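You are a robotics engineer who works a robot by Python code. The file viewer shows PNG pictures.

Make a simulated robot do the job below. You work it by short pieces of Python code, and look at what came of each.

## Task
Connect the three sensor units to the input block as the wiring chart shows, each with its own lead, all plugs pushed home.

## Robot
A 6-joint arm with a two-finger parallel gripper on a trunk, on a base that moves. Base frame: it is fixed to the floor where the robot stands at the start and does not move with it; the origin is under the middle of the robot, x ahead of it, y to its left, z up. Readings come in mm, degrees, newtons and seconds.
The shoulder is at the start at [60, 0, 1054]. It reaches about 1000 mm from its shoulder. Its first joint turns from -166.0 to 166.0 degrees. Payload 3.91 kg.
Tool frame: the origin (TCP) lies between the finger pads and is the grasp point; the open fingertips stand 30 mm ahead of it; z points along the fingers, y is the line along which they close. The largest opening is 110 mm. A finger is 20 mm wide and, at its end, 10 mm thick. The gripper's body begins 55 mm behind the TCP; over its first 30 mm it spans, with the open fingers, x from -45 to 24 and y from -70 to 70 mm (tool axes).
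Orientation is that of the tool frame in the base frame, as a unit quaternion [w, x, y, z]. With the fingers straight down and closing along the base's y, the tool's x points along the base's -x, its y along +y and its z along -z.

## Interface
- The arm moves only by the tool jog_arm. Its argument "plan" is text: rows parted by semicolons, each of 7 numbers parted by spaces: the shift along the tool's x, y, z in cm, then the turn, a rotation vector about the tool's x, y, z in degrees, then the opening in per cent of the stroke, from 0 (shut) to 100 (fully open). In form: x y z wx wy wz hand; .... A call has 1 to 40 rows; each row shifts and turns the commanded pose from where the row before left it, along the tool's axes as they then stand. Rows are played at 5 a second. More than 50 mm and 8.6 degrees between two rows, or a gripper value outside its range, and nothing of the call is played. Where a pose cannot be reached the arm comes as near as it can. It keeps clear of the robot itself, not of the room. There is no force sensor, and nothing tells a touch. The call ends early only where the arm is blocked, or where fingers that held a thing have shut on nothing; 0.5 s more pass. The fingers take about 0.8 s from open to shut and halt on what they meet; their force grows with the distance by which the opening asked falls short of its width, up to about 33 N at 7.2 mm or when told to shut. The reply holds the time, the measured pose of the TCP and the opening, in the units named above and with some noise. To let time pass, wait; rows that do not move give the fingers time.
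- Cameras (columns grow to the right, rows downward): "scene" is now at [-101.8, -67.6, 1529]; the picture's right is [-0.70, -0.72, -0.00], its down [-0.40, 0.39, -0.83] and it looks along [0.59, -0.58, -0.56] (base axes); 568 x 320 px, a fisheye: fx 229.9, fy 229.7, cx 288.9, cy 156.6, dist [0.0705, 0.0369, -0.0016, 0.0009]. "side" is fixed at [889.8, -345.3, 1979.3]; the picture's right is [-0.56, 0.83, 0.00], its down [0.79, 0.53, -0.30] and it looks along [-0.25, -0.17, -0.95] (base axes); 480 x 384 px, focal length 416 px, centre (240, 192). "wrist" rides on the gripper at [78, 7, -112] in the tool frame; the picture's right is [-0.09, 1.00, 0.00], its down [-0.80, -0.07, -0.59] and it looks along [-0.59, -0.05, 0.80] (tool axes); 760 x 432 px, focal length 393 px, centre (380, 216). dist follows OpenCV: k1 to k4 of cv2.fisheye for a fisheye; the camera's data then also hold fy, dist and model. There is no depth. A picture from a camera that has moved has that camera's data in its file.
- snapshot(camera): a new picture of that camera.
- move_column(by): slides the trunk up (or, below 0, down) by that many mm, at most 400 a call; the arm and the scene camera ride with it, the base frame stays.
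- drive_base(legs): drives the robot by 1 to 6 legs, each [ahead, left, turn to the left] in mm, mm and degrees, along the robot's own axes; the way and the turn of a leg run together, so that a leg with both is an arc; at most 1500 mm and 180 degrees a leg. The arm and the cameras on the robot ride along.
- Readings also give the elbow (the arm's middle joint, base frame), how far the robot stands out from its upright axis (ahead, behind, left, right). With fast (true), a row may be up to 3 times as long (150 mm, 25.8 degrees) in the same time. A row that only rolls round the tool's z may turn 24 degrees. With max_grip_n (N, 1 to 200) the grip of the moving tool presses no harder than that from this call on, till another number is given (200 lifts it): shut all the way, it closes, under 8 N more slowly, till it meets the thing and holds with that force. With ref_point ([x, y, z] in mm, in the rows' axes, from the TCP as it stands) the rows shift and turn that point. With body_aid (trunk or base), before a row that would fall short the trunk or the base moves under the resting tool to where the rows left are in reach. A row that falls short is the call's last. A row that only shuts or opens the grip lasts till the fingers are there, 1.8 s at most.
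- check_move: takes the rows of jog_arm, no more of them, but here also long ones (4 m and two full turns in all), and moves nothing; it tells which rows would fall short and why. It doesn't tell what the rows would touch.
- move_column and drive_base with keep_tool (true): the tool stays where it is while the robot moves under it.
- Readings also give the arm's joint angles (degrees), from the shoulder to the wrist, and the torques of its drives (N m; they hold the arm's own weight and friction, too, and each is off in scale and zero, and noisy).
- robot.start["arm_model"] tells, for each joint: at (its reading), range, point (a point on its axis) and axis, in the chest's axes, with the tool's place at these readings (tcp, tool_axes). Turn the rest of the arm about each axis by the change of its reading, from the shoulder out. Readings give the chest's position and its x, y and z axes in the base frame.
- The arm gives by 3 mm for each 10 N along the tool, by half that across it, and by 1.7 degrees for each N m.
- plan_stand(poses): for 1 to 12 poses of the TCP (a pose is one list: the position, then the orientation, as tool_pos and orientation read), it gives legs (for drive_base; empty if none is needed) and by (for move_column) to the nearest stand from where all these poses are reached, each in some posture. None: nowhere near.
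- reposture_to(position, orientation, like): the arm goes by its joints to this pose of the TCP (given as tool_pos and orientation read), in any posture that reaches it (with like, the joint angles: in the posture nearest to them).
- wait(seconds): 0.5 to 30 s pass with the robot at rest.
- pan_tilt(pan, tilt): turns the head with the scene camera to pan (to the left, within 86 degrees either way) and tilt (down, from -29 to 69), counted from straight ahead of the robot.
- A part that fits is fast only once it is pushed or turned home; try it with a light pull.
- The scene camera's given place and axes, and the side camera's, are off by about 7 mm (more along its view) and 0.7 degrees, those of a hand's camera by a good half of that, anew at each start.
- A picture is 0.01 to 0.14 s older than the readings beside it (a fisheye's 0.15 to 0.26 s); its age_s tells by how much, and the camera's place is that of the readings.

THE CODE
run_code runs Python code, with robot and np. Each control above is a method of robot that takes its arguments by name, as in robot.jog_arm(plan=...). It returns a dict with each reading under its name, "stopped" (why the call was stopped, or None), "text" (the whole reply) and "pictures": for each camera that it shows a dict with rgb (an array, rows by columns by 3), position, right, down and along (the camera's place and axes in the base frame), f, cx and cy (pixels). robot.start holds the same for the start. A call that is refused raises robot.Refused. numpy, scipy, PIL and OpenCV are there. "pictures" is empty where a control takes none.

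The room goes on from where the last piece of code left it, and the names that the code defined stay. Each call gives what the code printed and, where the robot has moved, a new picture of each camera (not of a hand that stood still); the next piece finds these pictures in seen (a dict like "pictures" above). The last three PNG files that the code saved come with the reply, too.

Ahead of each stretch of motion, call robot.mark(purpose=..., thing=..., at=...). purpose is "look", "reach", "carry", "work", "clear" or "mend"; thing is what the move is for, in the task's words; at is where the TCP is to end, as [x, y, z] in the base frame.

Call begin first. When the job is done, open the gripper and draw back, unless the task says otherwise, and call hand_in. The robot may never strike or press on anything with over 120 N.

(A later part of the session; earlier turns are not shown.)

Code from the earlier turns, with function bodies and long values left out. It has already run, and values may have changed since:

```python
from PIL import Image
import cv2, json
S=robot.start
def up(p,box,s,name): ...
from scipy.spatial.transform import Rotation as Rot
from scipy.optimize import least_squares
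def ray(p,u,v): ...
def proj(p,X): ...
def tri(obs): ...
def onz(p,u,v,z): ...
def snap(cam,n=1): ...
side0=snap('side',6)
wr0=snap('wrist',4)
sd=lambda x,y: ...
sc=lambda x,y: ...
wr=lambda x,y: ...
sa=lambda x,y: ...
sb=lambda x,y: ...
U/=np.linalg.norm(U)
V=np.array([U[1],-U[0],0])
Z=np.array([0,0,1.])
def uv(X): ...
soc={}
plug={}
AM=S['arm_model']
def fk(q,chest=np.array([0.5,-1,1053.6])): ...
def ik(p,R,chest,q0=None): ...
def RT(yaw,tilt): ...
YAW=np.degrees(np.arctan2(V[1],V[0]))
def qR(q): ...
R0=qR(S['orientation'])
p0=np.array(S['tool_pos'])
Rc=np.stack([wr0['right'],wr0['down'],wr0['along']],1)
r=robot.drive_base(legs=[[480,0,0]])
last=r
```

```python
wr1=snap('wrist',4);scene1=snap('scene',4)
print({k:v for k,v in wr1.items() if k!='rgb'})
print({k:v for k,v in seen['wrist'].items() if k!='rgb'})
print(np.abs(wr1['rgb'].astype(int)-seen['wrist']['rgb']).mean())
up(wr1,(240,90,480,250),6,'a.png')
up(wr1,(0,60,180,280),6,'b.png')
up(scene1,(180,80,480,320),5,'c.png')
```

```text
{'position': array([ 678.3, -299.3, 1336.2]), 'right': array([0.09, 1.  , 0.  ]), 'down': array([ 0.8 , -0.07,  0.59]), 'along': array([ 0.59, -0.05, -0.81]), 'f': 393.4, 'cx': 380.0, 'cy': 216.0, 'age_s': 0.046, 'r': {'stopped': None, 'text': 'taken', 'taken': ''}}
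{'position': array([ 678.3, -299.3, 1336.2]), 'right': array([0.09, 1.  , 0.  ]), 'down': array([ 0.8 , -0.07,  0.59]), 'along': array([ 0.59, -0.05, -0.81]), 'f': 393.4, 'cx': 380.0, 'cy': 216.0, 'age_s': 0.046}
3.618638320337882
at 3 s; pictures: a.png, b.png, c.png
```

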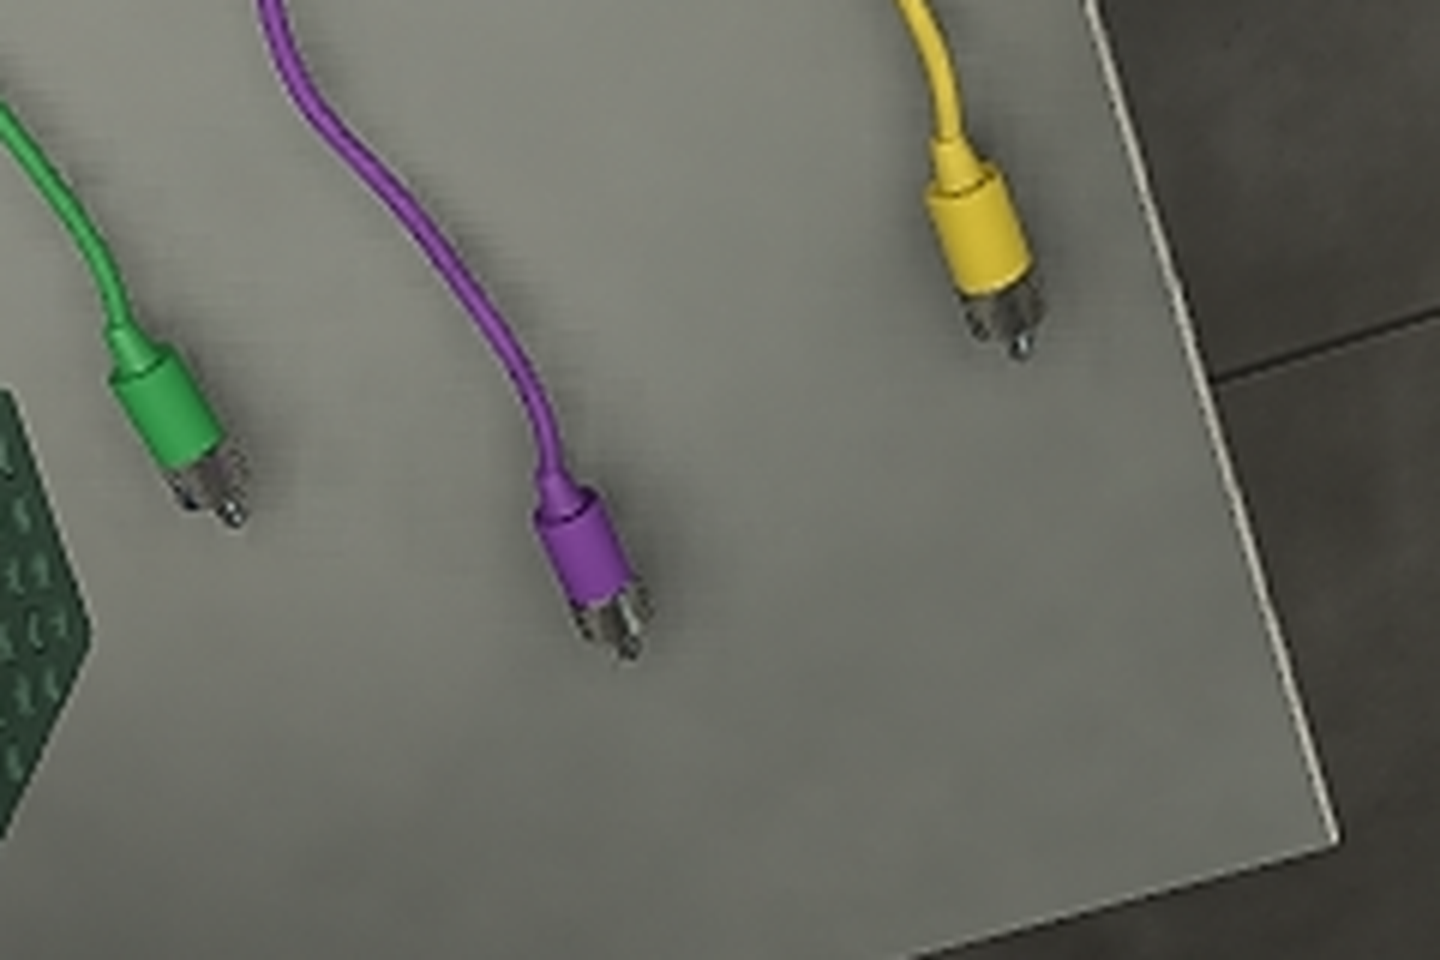

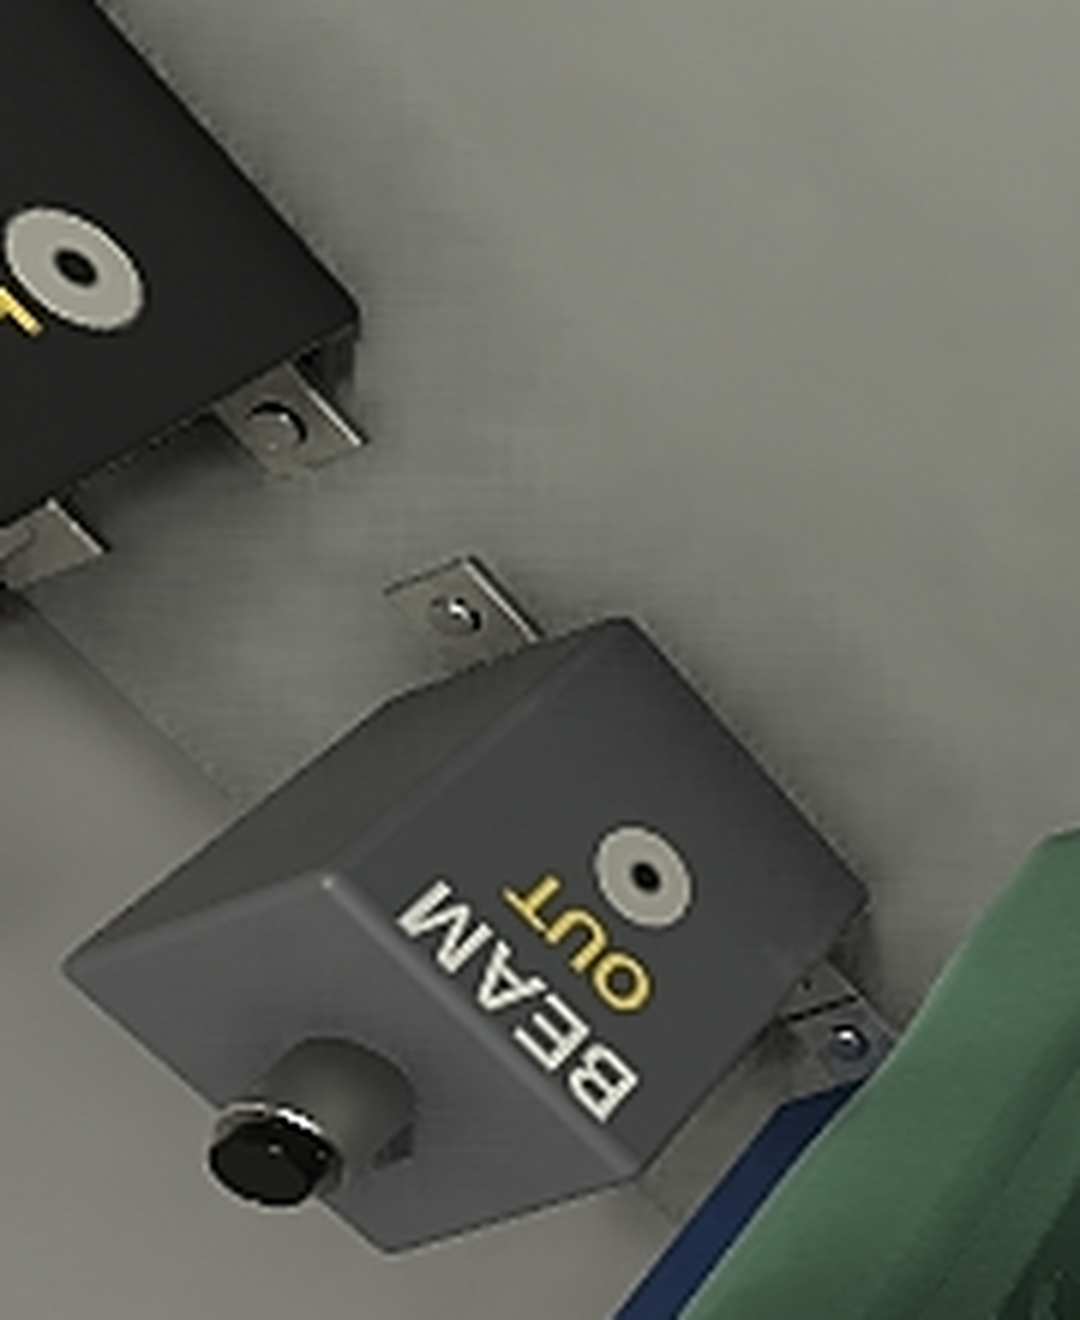

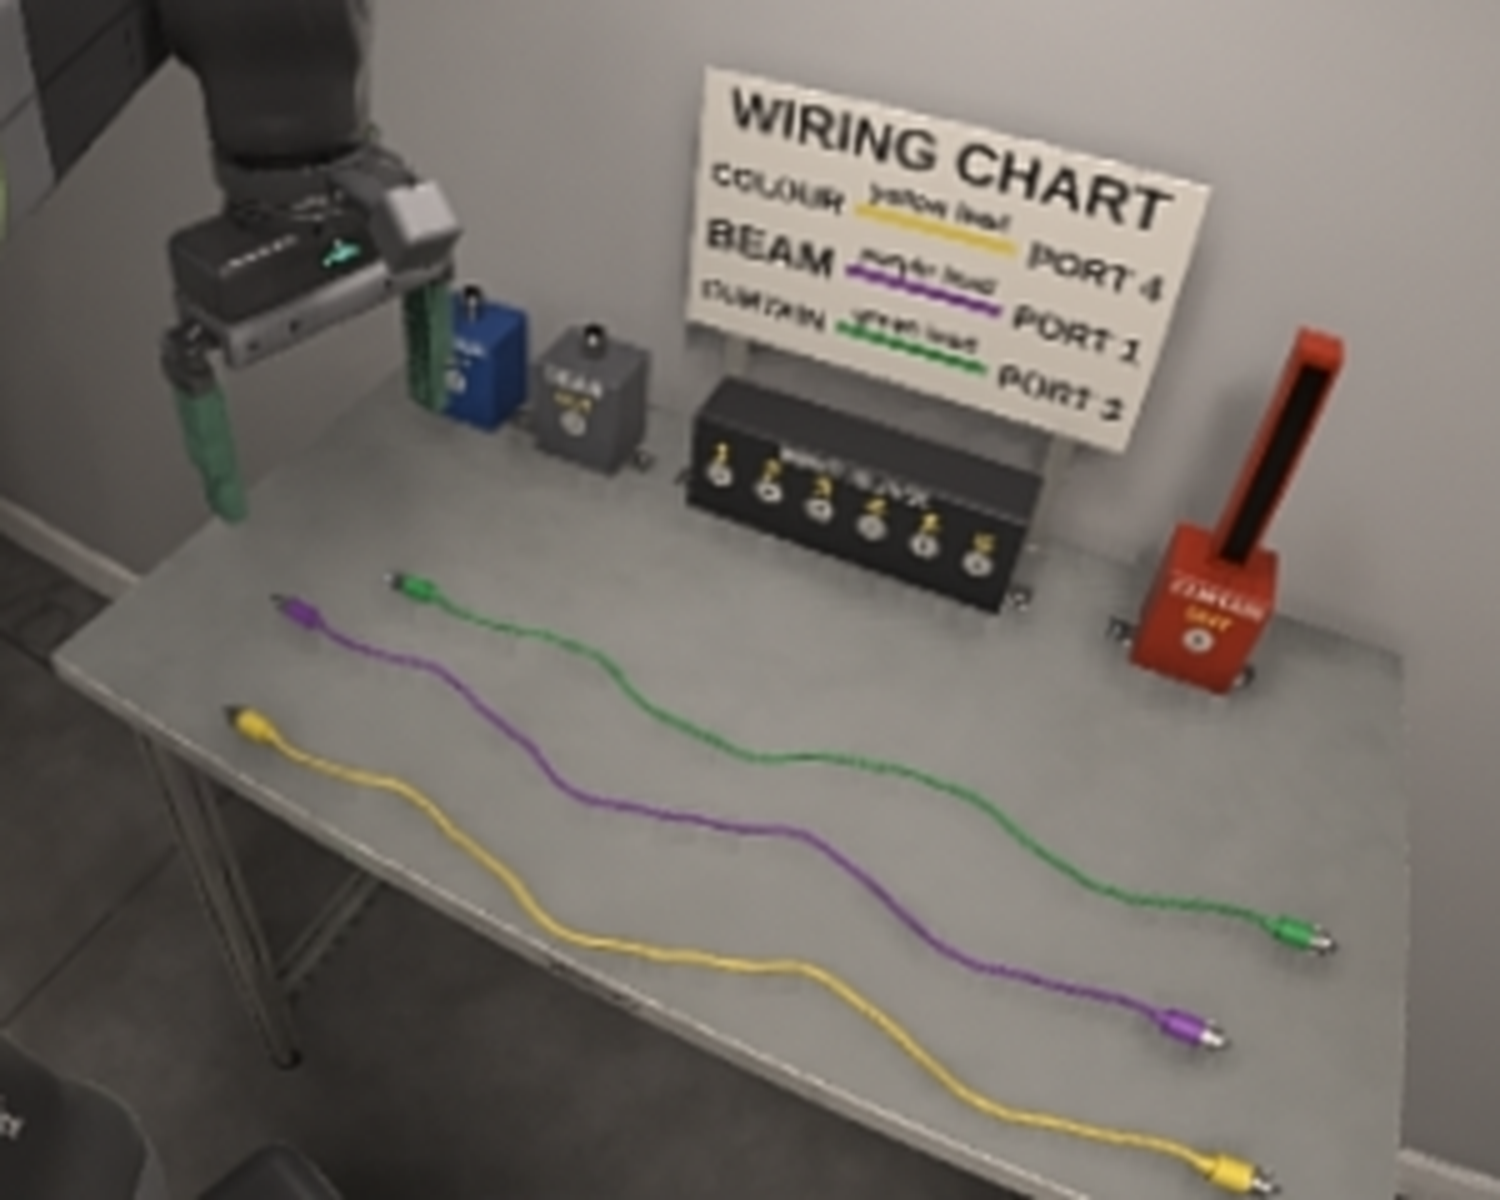

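```python
def camR(p): return np.stack([p['right'],p['down'],p['along']],1)
for i in range(4):
    r=robot.wait(seconds=0.5);p=robot.snapshot(camera='wrist')['pictures']['wrist']
    R=qR(r['orientation'])
    print(r['tool_pos'],r['orientation'],p['position'],R.T@(p['position']-r['tool_pos']),np.degrees(Rot.from_matrix(camR(p)@camR(wr1).T).as_rotvec()),r['joint angles'],r['chest position'],r['joint torques'])
side1=snap('side',10)
# rectify chart
TR=np.array([612/7+30,155/7]);BR=np.array([788/7+30,575/7]);TL=np.array([122/4,760/4]);BL=np.array([312/4,875/4])
H=cv2.getPerspectiveTransform(np.float32([TL,TR,BR,BL])-0.5,np.float32([[20,20],[1100,20],[1100,700],[20,700]]))
Image.fromarray(cv2.warpPerspective(side1['rgb'],H,(1120,720),flags=cv2.INTER_CUBIC)).save('a.png')
```

```text
[755.7, -307.6, 1224.9] [0.0, 0.001, 1.0, 0.001] [ 677.3 -299.9 1337. ] [  78.42    7.77 -112.08] [ 0.03 -0.12 -0.02] [44.6, 7.7, 0.0, 83.1, 0.0, 89.2, -44.6] [481.4, -1.4, 1053.6] [0.59, -10.8, -0.21, -9.51, -1.17, 0.05, 0.05]
[755.7, -307.6, 1224.9] [0.0, 0.001, 1.0, 0.001] [ 677.3 -299.9 1337. ] [  78.42    7.77 -112.08] [ 0.03 -0.13 -0.02] [44.6, 7.7, 0.0, 83.1, 0.0, 89.2, -44.6] [481.4, -1.3, 1053.6] [0.6, -11.01, 0.04, -9.3, -1.18, 0.05, 0.09]
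[755.7, -307.6, 1224.9] [0.0, 0.001, 1.0, 0.001] [ 677.3 -299.9 1337. ] [  78.42    7.77 -112.08] [ 0.03 -0.13 -0.02] [44.6, 7.7, 0.0, 83.1, 0.0, 89.2, -44.6] [481.4, -1.3, 1053.6] [0.38, -11.13, 0.16, -9.44, -1.13, 0.02, 0.1]
[755.6, -307.6, 1224.9] [0.0, 0.001, 1.0, 0.001] [ 677.2 -299.9 1337. ] [  78.42    7.77 -112.08] [ 0.03 -0.13 -0.02] [44.6, 7.7, 0.0, 83.1, 0.0, 89.2, -44.6] [481.4, -1.3, 1053.6] [0.58, -10.83, -0.03, -9.38, -1.16, 0.04, 0.07]
at 5 s; pictures: scene, wrist, side, a.png
```

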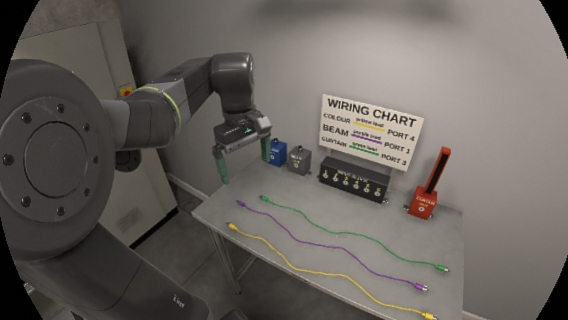

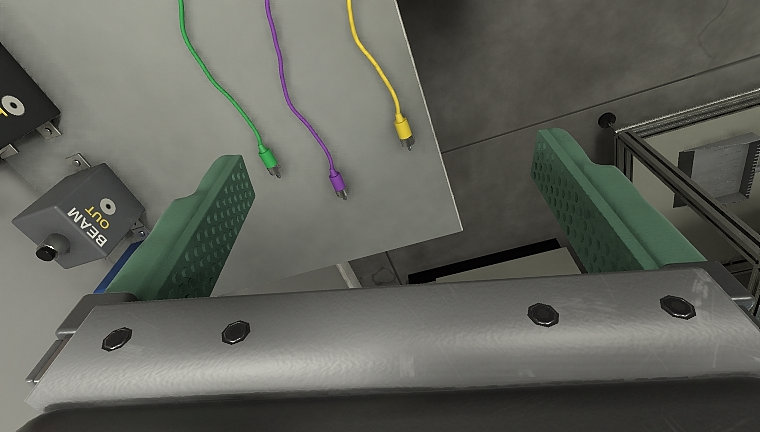

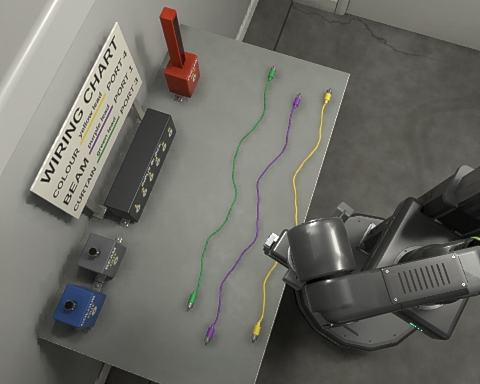

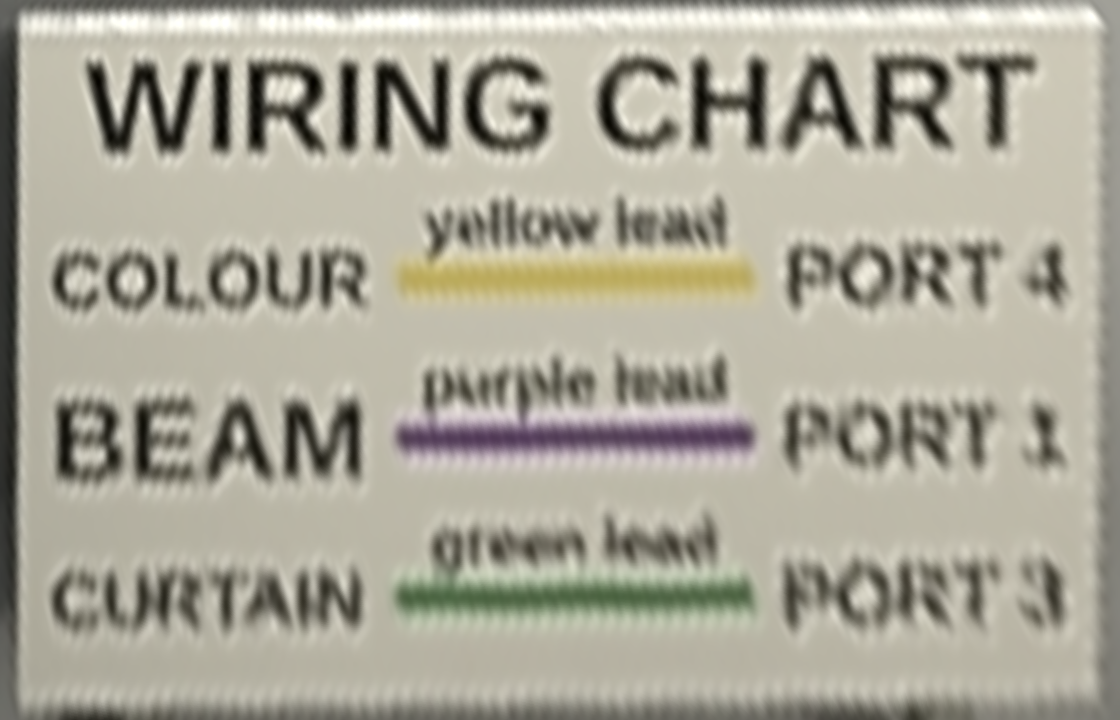

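```python
from scipy.spatial.transform import Slerp
wr1=snap('wrist',4);scene1=snap('scene',4)
C={'p':np.array([756.0,-307.0,1225.3]),'R':qR([0,0.001,1,0.0005]),'h':100.}
wr1['C']=dict(C);wr1['r']=r
LOG=[]
def rows_from(poses,c=None):
    c=dict(C if c is None else c);out=[]
    for p,R,h in poses:
        d=c['R'].T@(p-c['p'])/10;w=np.degrees(Rot.from_matrix(c['R'].T@R).as_rotvec())
        out.append(' '.join('%.4f'%x for x in np.r_[d,w,h]));c={'p':np.array(p,float),'R':R,'h':h}
    return '; '.join(out),c
def path(p,R=None,h=None,via=(),step=35,rstep=7,n=None,rspan=(0,1),hspan=(0,1)):
    # Bezier through control points, eased in time
    R=C['R'] if R is None else R;h=C['h'] if h is None else h
    P=np.array([C['p']]+list(via)+[p],float);t=np.linspace(0,1,400)
    from math import comb
    m=len(P)-1;B=sum(comb(m,i)*((1-t)**(m-i)*t**i)[:,None]*P[i] for i in range(m+1))
    s=np.r_[0,np.cumsum(np.linalg.norm(np.diff(B,axis=0),axis=1))];L=s[-1]
    rv=Rot.from_matrix(C['R'].T@R).as_rotvec();ang=np.degrees(np.linalg.norm(rv))
    if n is None: n=int(np.ceil(max(L/step,ang/rstep/(rspan[1]-rspan[0]),1)))+2
    w=np.array([min(1,(i+1)/3,(n-i)/3) for i in range(n)]);f=np.cumsum(w)/w.sum()
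    out=[]
    for a in f:
        q=np.array([np.interp(a*L,s,B[:,k]) for k in range(3)]) if L>1e-6 else P[-1]
        ar=np.clip((a-rspan[0])/(rspan[1]-rspan[0]),0,1);ah=np.clip((a-hspan[0])/(hspan[1]-hspan[0]),0,1)
        out.append((q,C['R']@Rot.from_rotvec(rv*ar).as_matrix(),C['h']+(h-C['h'])*ah))
    return out
def play(poses,**kw):
    global C,last
    plan,c=rows_from(poses)
    r=robot.jog_arm(plan=plan,**kw);last=r
    C=c
    e=np.array(r['tool_pos'])-c['p'];er=np.degrees(Rot.from_matrix(qR(r['orientation'])@c['R'].T).as_rotvec())
    print('stopped',r['stopped'],'| t',r['time'],'pos',r['tool_pos'],'err uvz',uv(e),'rot err',er,'open',r['opening'],'\n q',r['joint angles'],'tq',r['joint torques'],'chest',r['chest position'])
    LOG.append((dict(c),{k:v for k,v in r.items() if k!='pictures'}))
    return r
def hold(n,h=None,after=None):
    p,R,hh=after[-1] if after else (C['p'],C['R'],C['h'])
    return [(p,R,hh if h is None else h)]*n
W={}
def look(name,n=5):
    p=snap('wrist',n);p['C']=dict(C);p['r']={k:v for k,v in last.items() if k!='pictures'};W[name]=p;return p
W['w1']=wr1
X,e=tri([(wr1,240+167/6,90+405/6),(side0,771/4+2.6,1192/4+3.7)]);print(X,e,onz(wr1,240+167/6,90+405/6,877))
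R=RT(12.5,20);G=np.array([913,-465,877.])
tgt=G-22*R[:,2]+np.array([-20,0,90])
robot.mark(purpose="reach",thing="green lead's left plug",at=list(G-22*R[:,2]))
ps=path(tgt,R,36);print(len(ps),robot.check_move(plan=rows_from(ps)[0])['text'])
play(ps);p=look('gL1')
```

```text
[ 912.95 -469.78  867.38] [array([1.2, 0.4]), array([-0.3, -0.6])] [ 907.42 -467.81  877.  ]
11 every row is in reach
stopped None | t 8.2 pos [884.4, -465.0, 988.3] err uvz [-0.78 -1.9   0.63] rot err [-0.04  0.54 -0.02] open 39.1 
 q [53.4, 42.7, 0.0, 72.6, 21.2, 58.3, -76.3] tq [0.37, -24.18, -0.1, -7.67, -0.72, -0.07, 0.11] chest [480.8, -2.7, 1052.8]
at 8 s; pictures: scene, wrist, side
```

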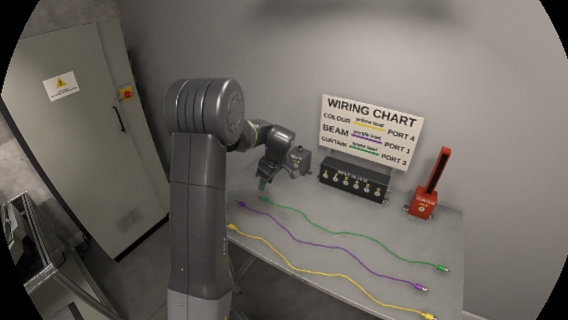

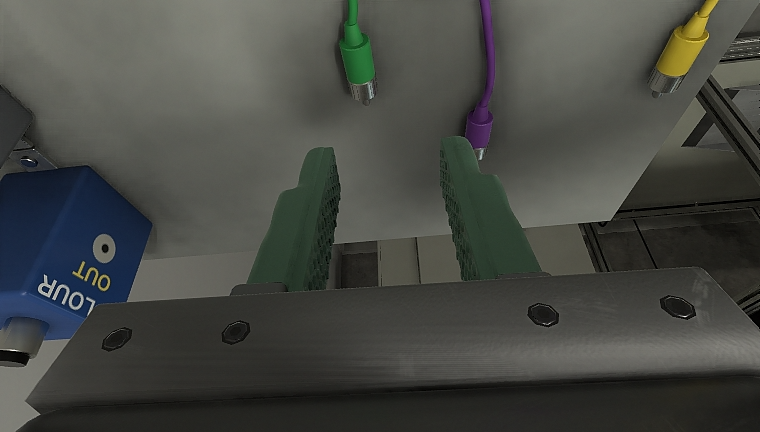

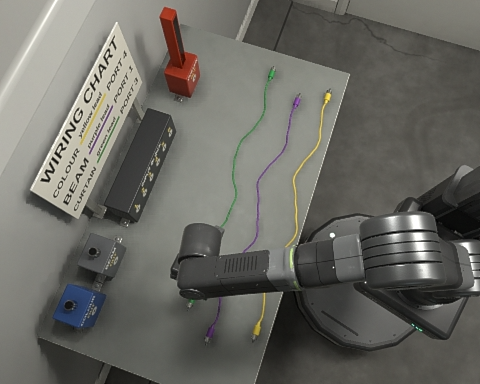

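```python
from PIL import ImageDraw
def zoom(p,box,s,name=None,pts=(),lines=(),gain=1.0,gamma=1.0,grid=10):
    a=np.clip(255*(p['rgb']/255.*gain)**gamma,0,255).astype(np.uint8)
    im=Image.fromarray(a).crop(box);im=im.resize((im.width*s,im.height*s),Image.BICUBIC);d=ImageDraw.Draw(im)
    if grid:
        for x in range(-(-box[0]//grid)*grid,box[2],grid):
            d.line([((x-box[0])*s,0),((x-box[0])*s,8)],fill='white');d.text(((x-box[0])*s+2,8),str(x),fill='white')
        for y in range(-(-box[1]//grid)*grid,box[3],grid):
            d.line([(0,(y-box[1])*s),(8,(y-box[1])*s)],fill='white');d.text((10,(y-box[1])*s-4),str(y),fill='white')
    for u,v in pts:
        x,y=(u-box[0])*s,(v-box[1])*s;d.line([(x-5,y),(x+5,y)],fill='red');d.line([(x,y-5),(x,y+5)],fill='red')
    for L in lines:
        d.line([((u-box[0])*s,(v-box[1])*s) for u,v in L],fill='red')
    if name: im.save(name)
    return im
p=W['gL1']
zoom(p,(300,0,510,200),7,'a.png',gamma=0.8)
zoom(p,(590,0,740,240),6,'b.png',gamma=0.8)
zoom(p,(0,80,170,340),5,'c.png',gamma=0.8)
```

```text
at 8 s; pictures: a.png, b.png, c.png
```

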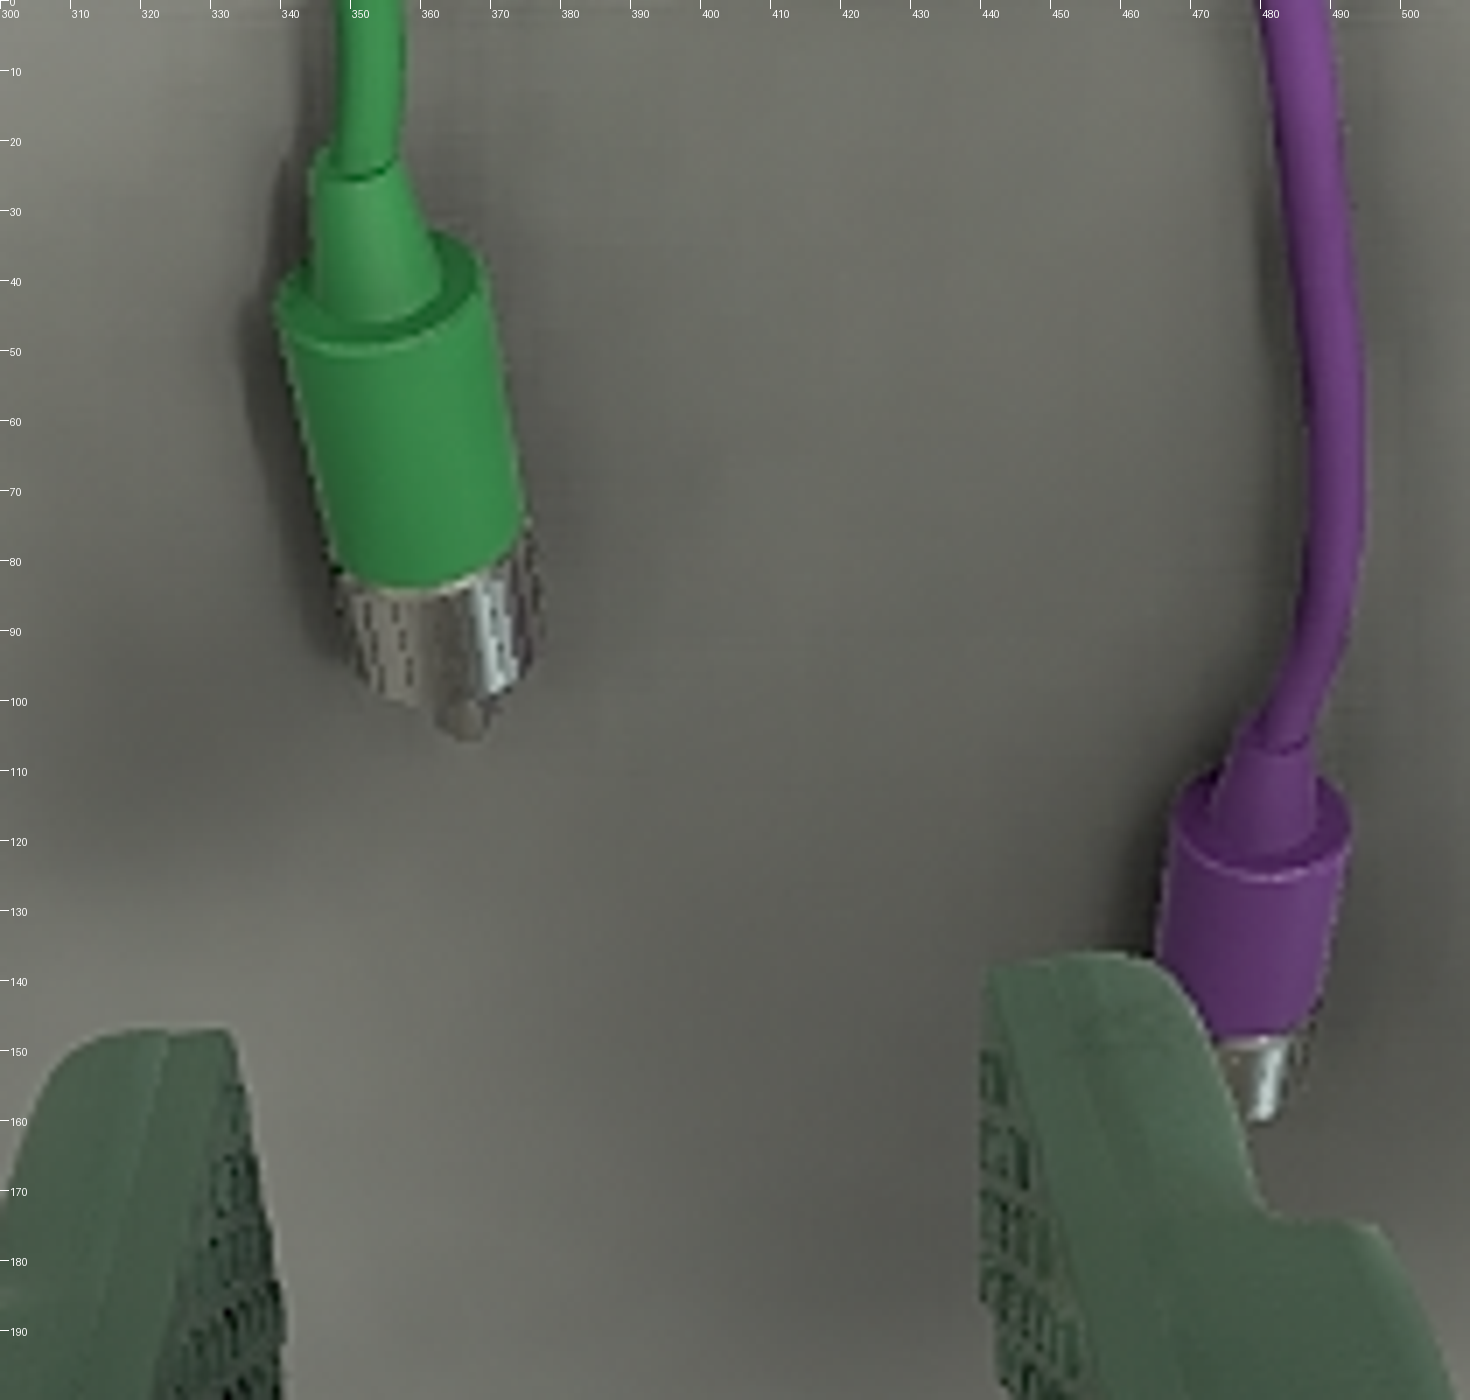

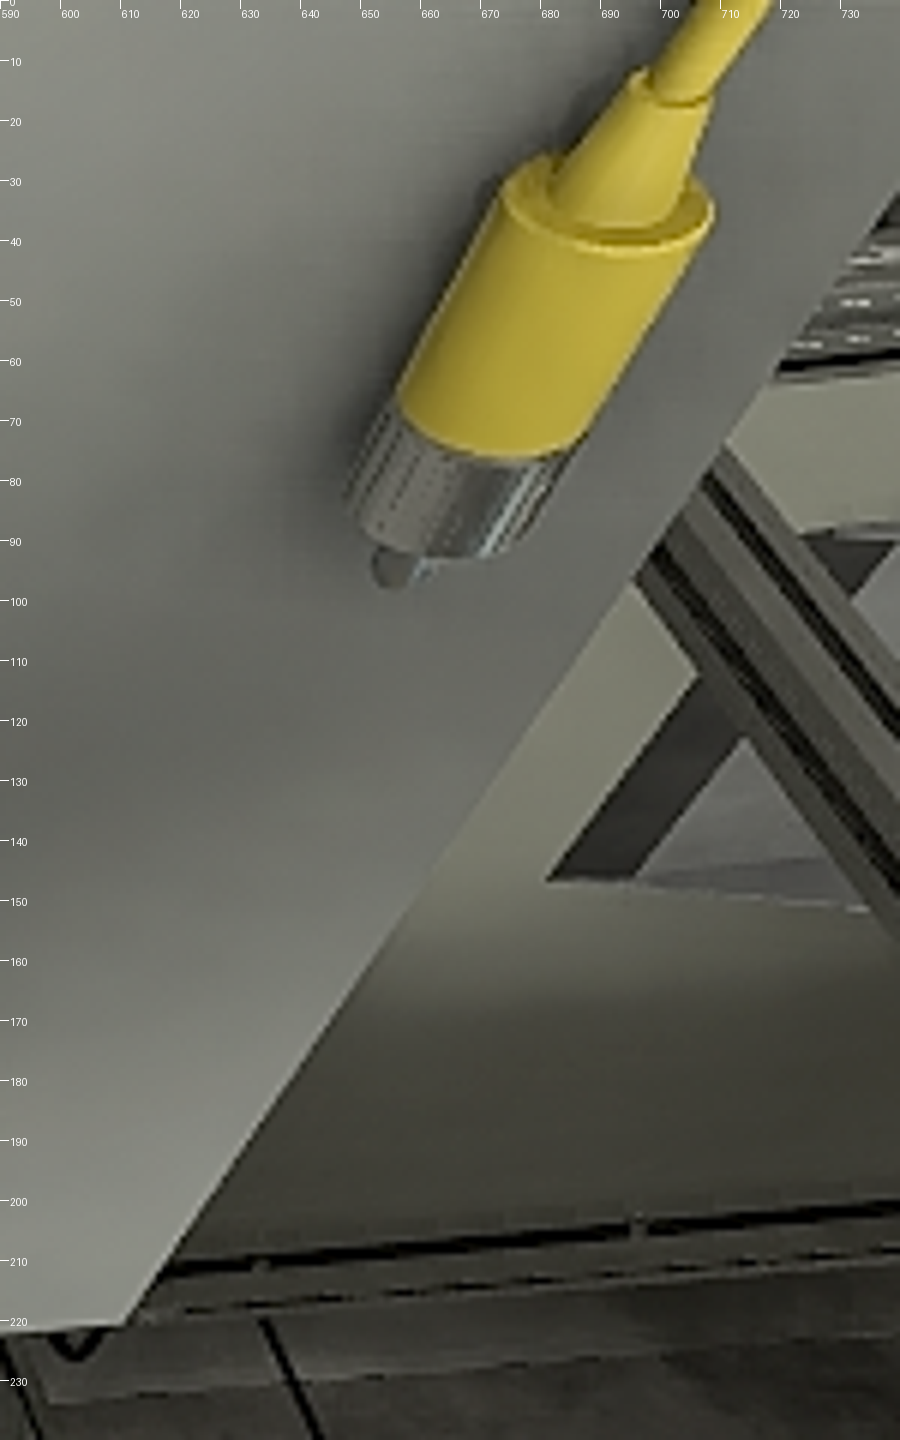

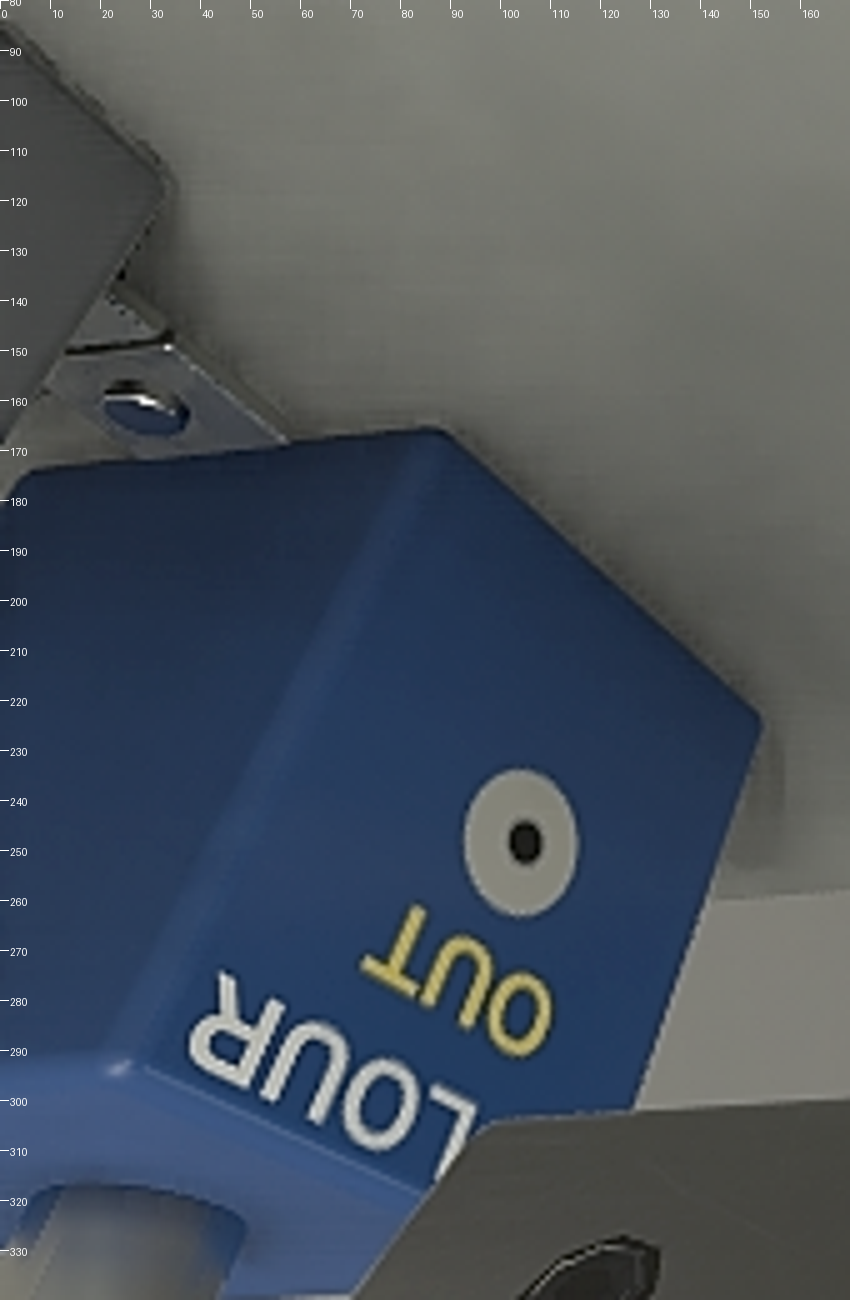

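```python
zoom(wr1,(230,90,480,250),6,'a.png',gamma=0.9)
zoom(wr1,(0,60,180,280),6,'b.png',gamma=0.9)
zoom(scene1,(180,80,480,320),5,'c.png')
```

```text
at 8 s; pictures: a.png, b.png, c.png
```

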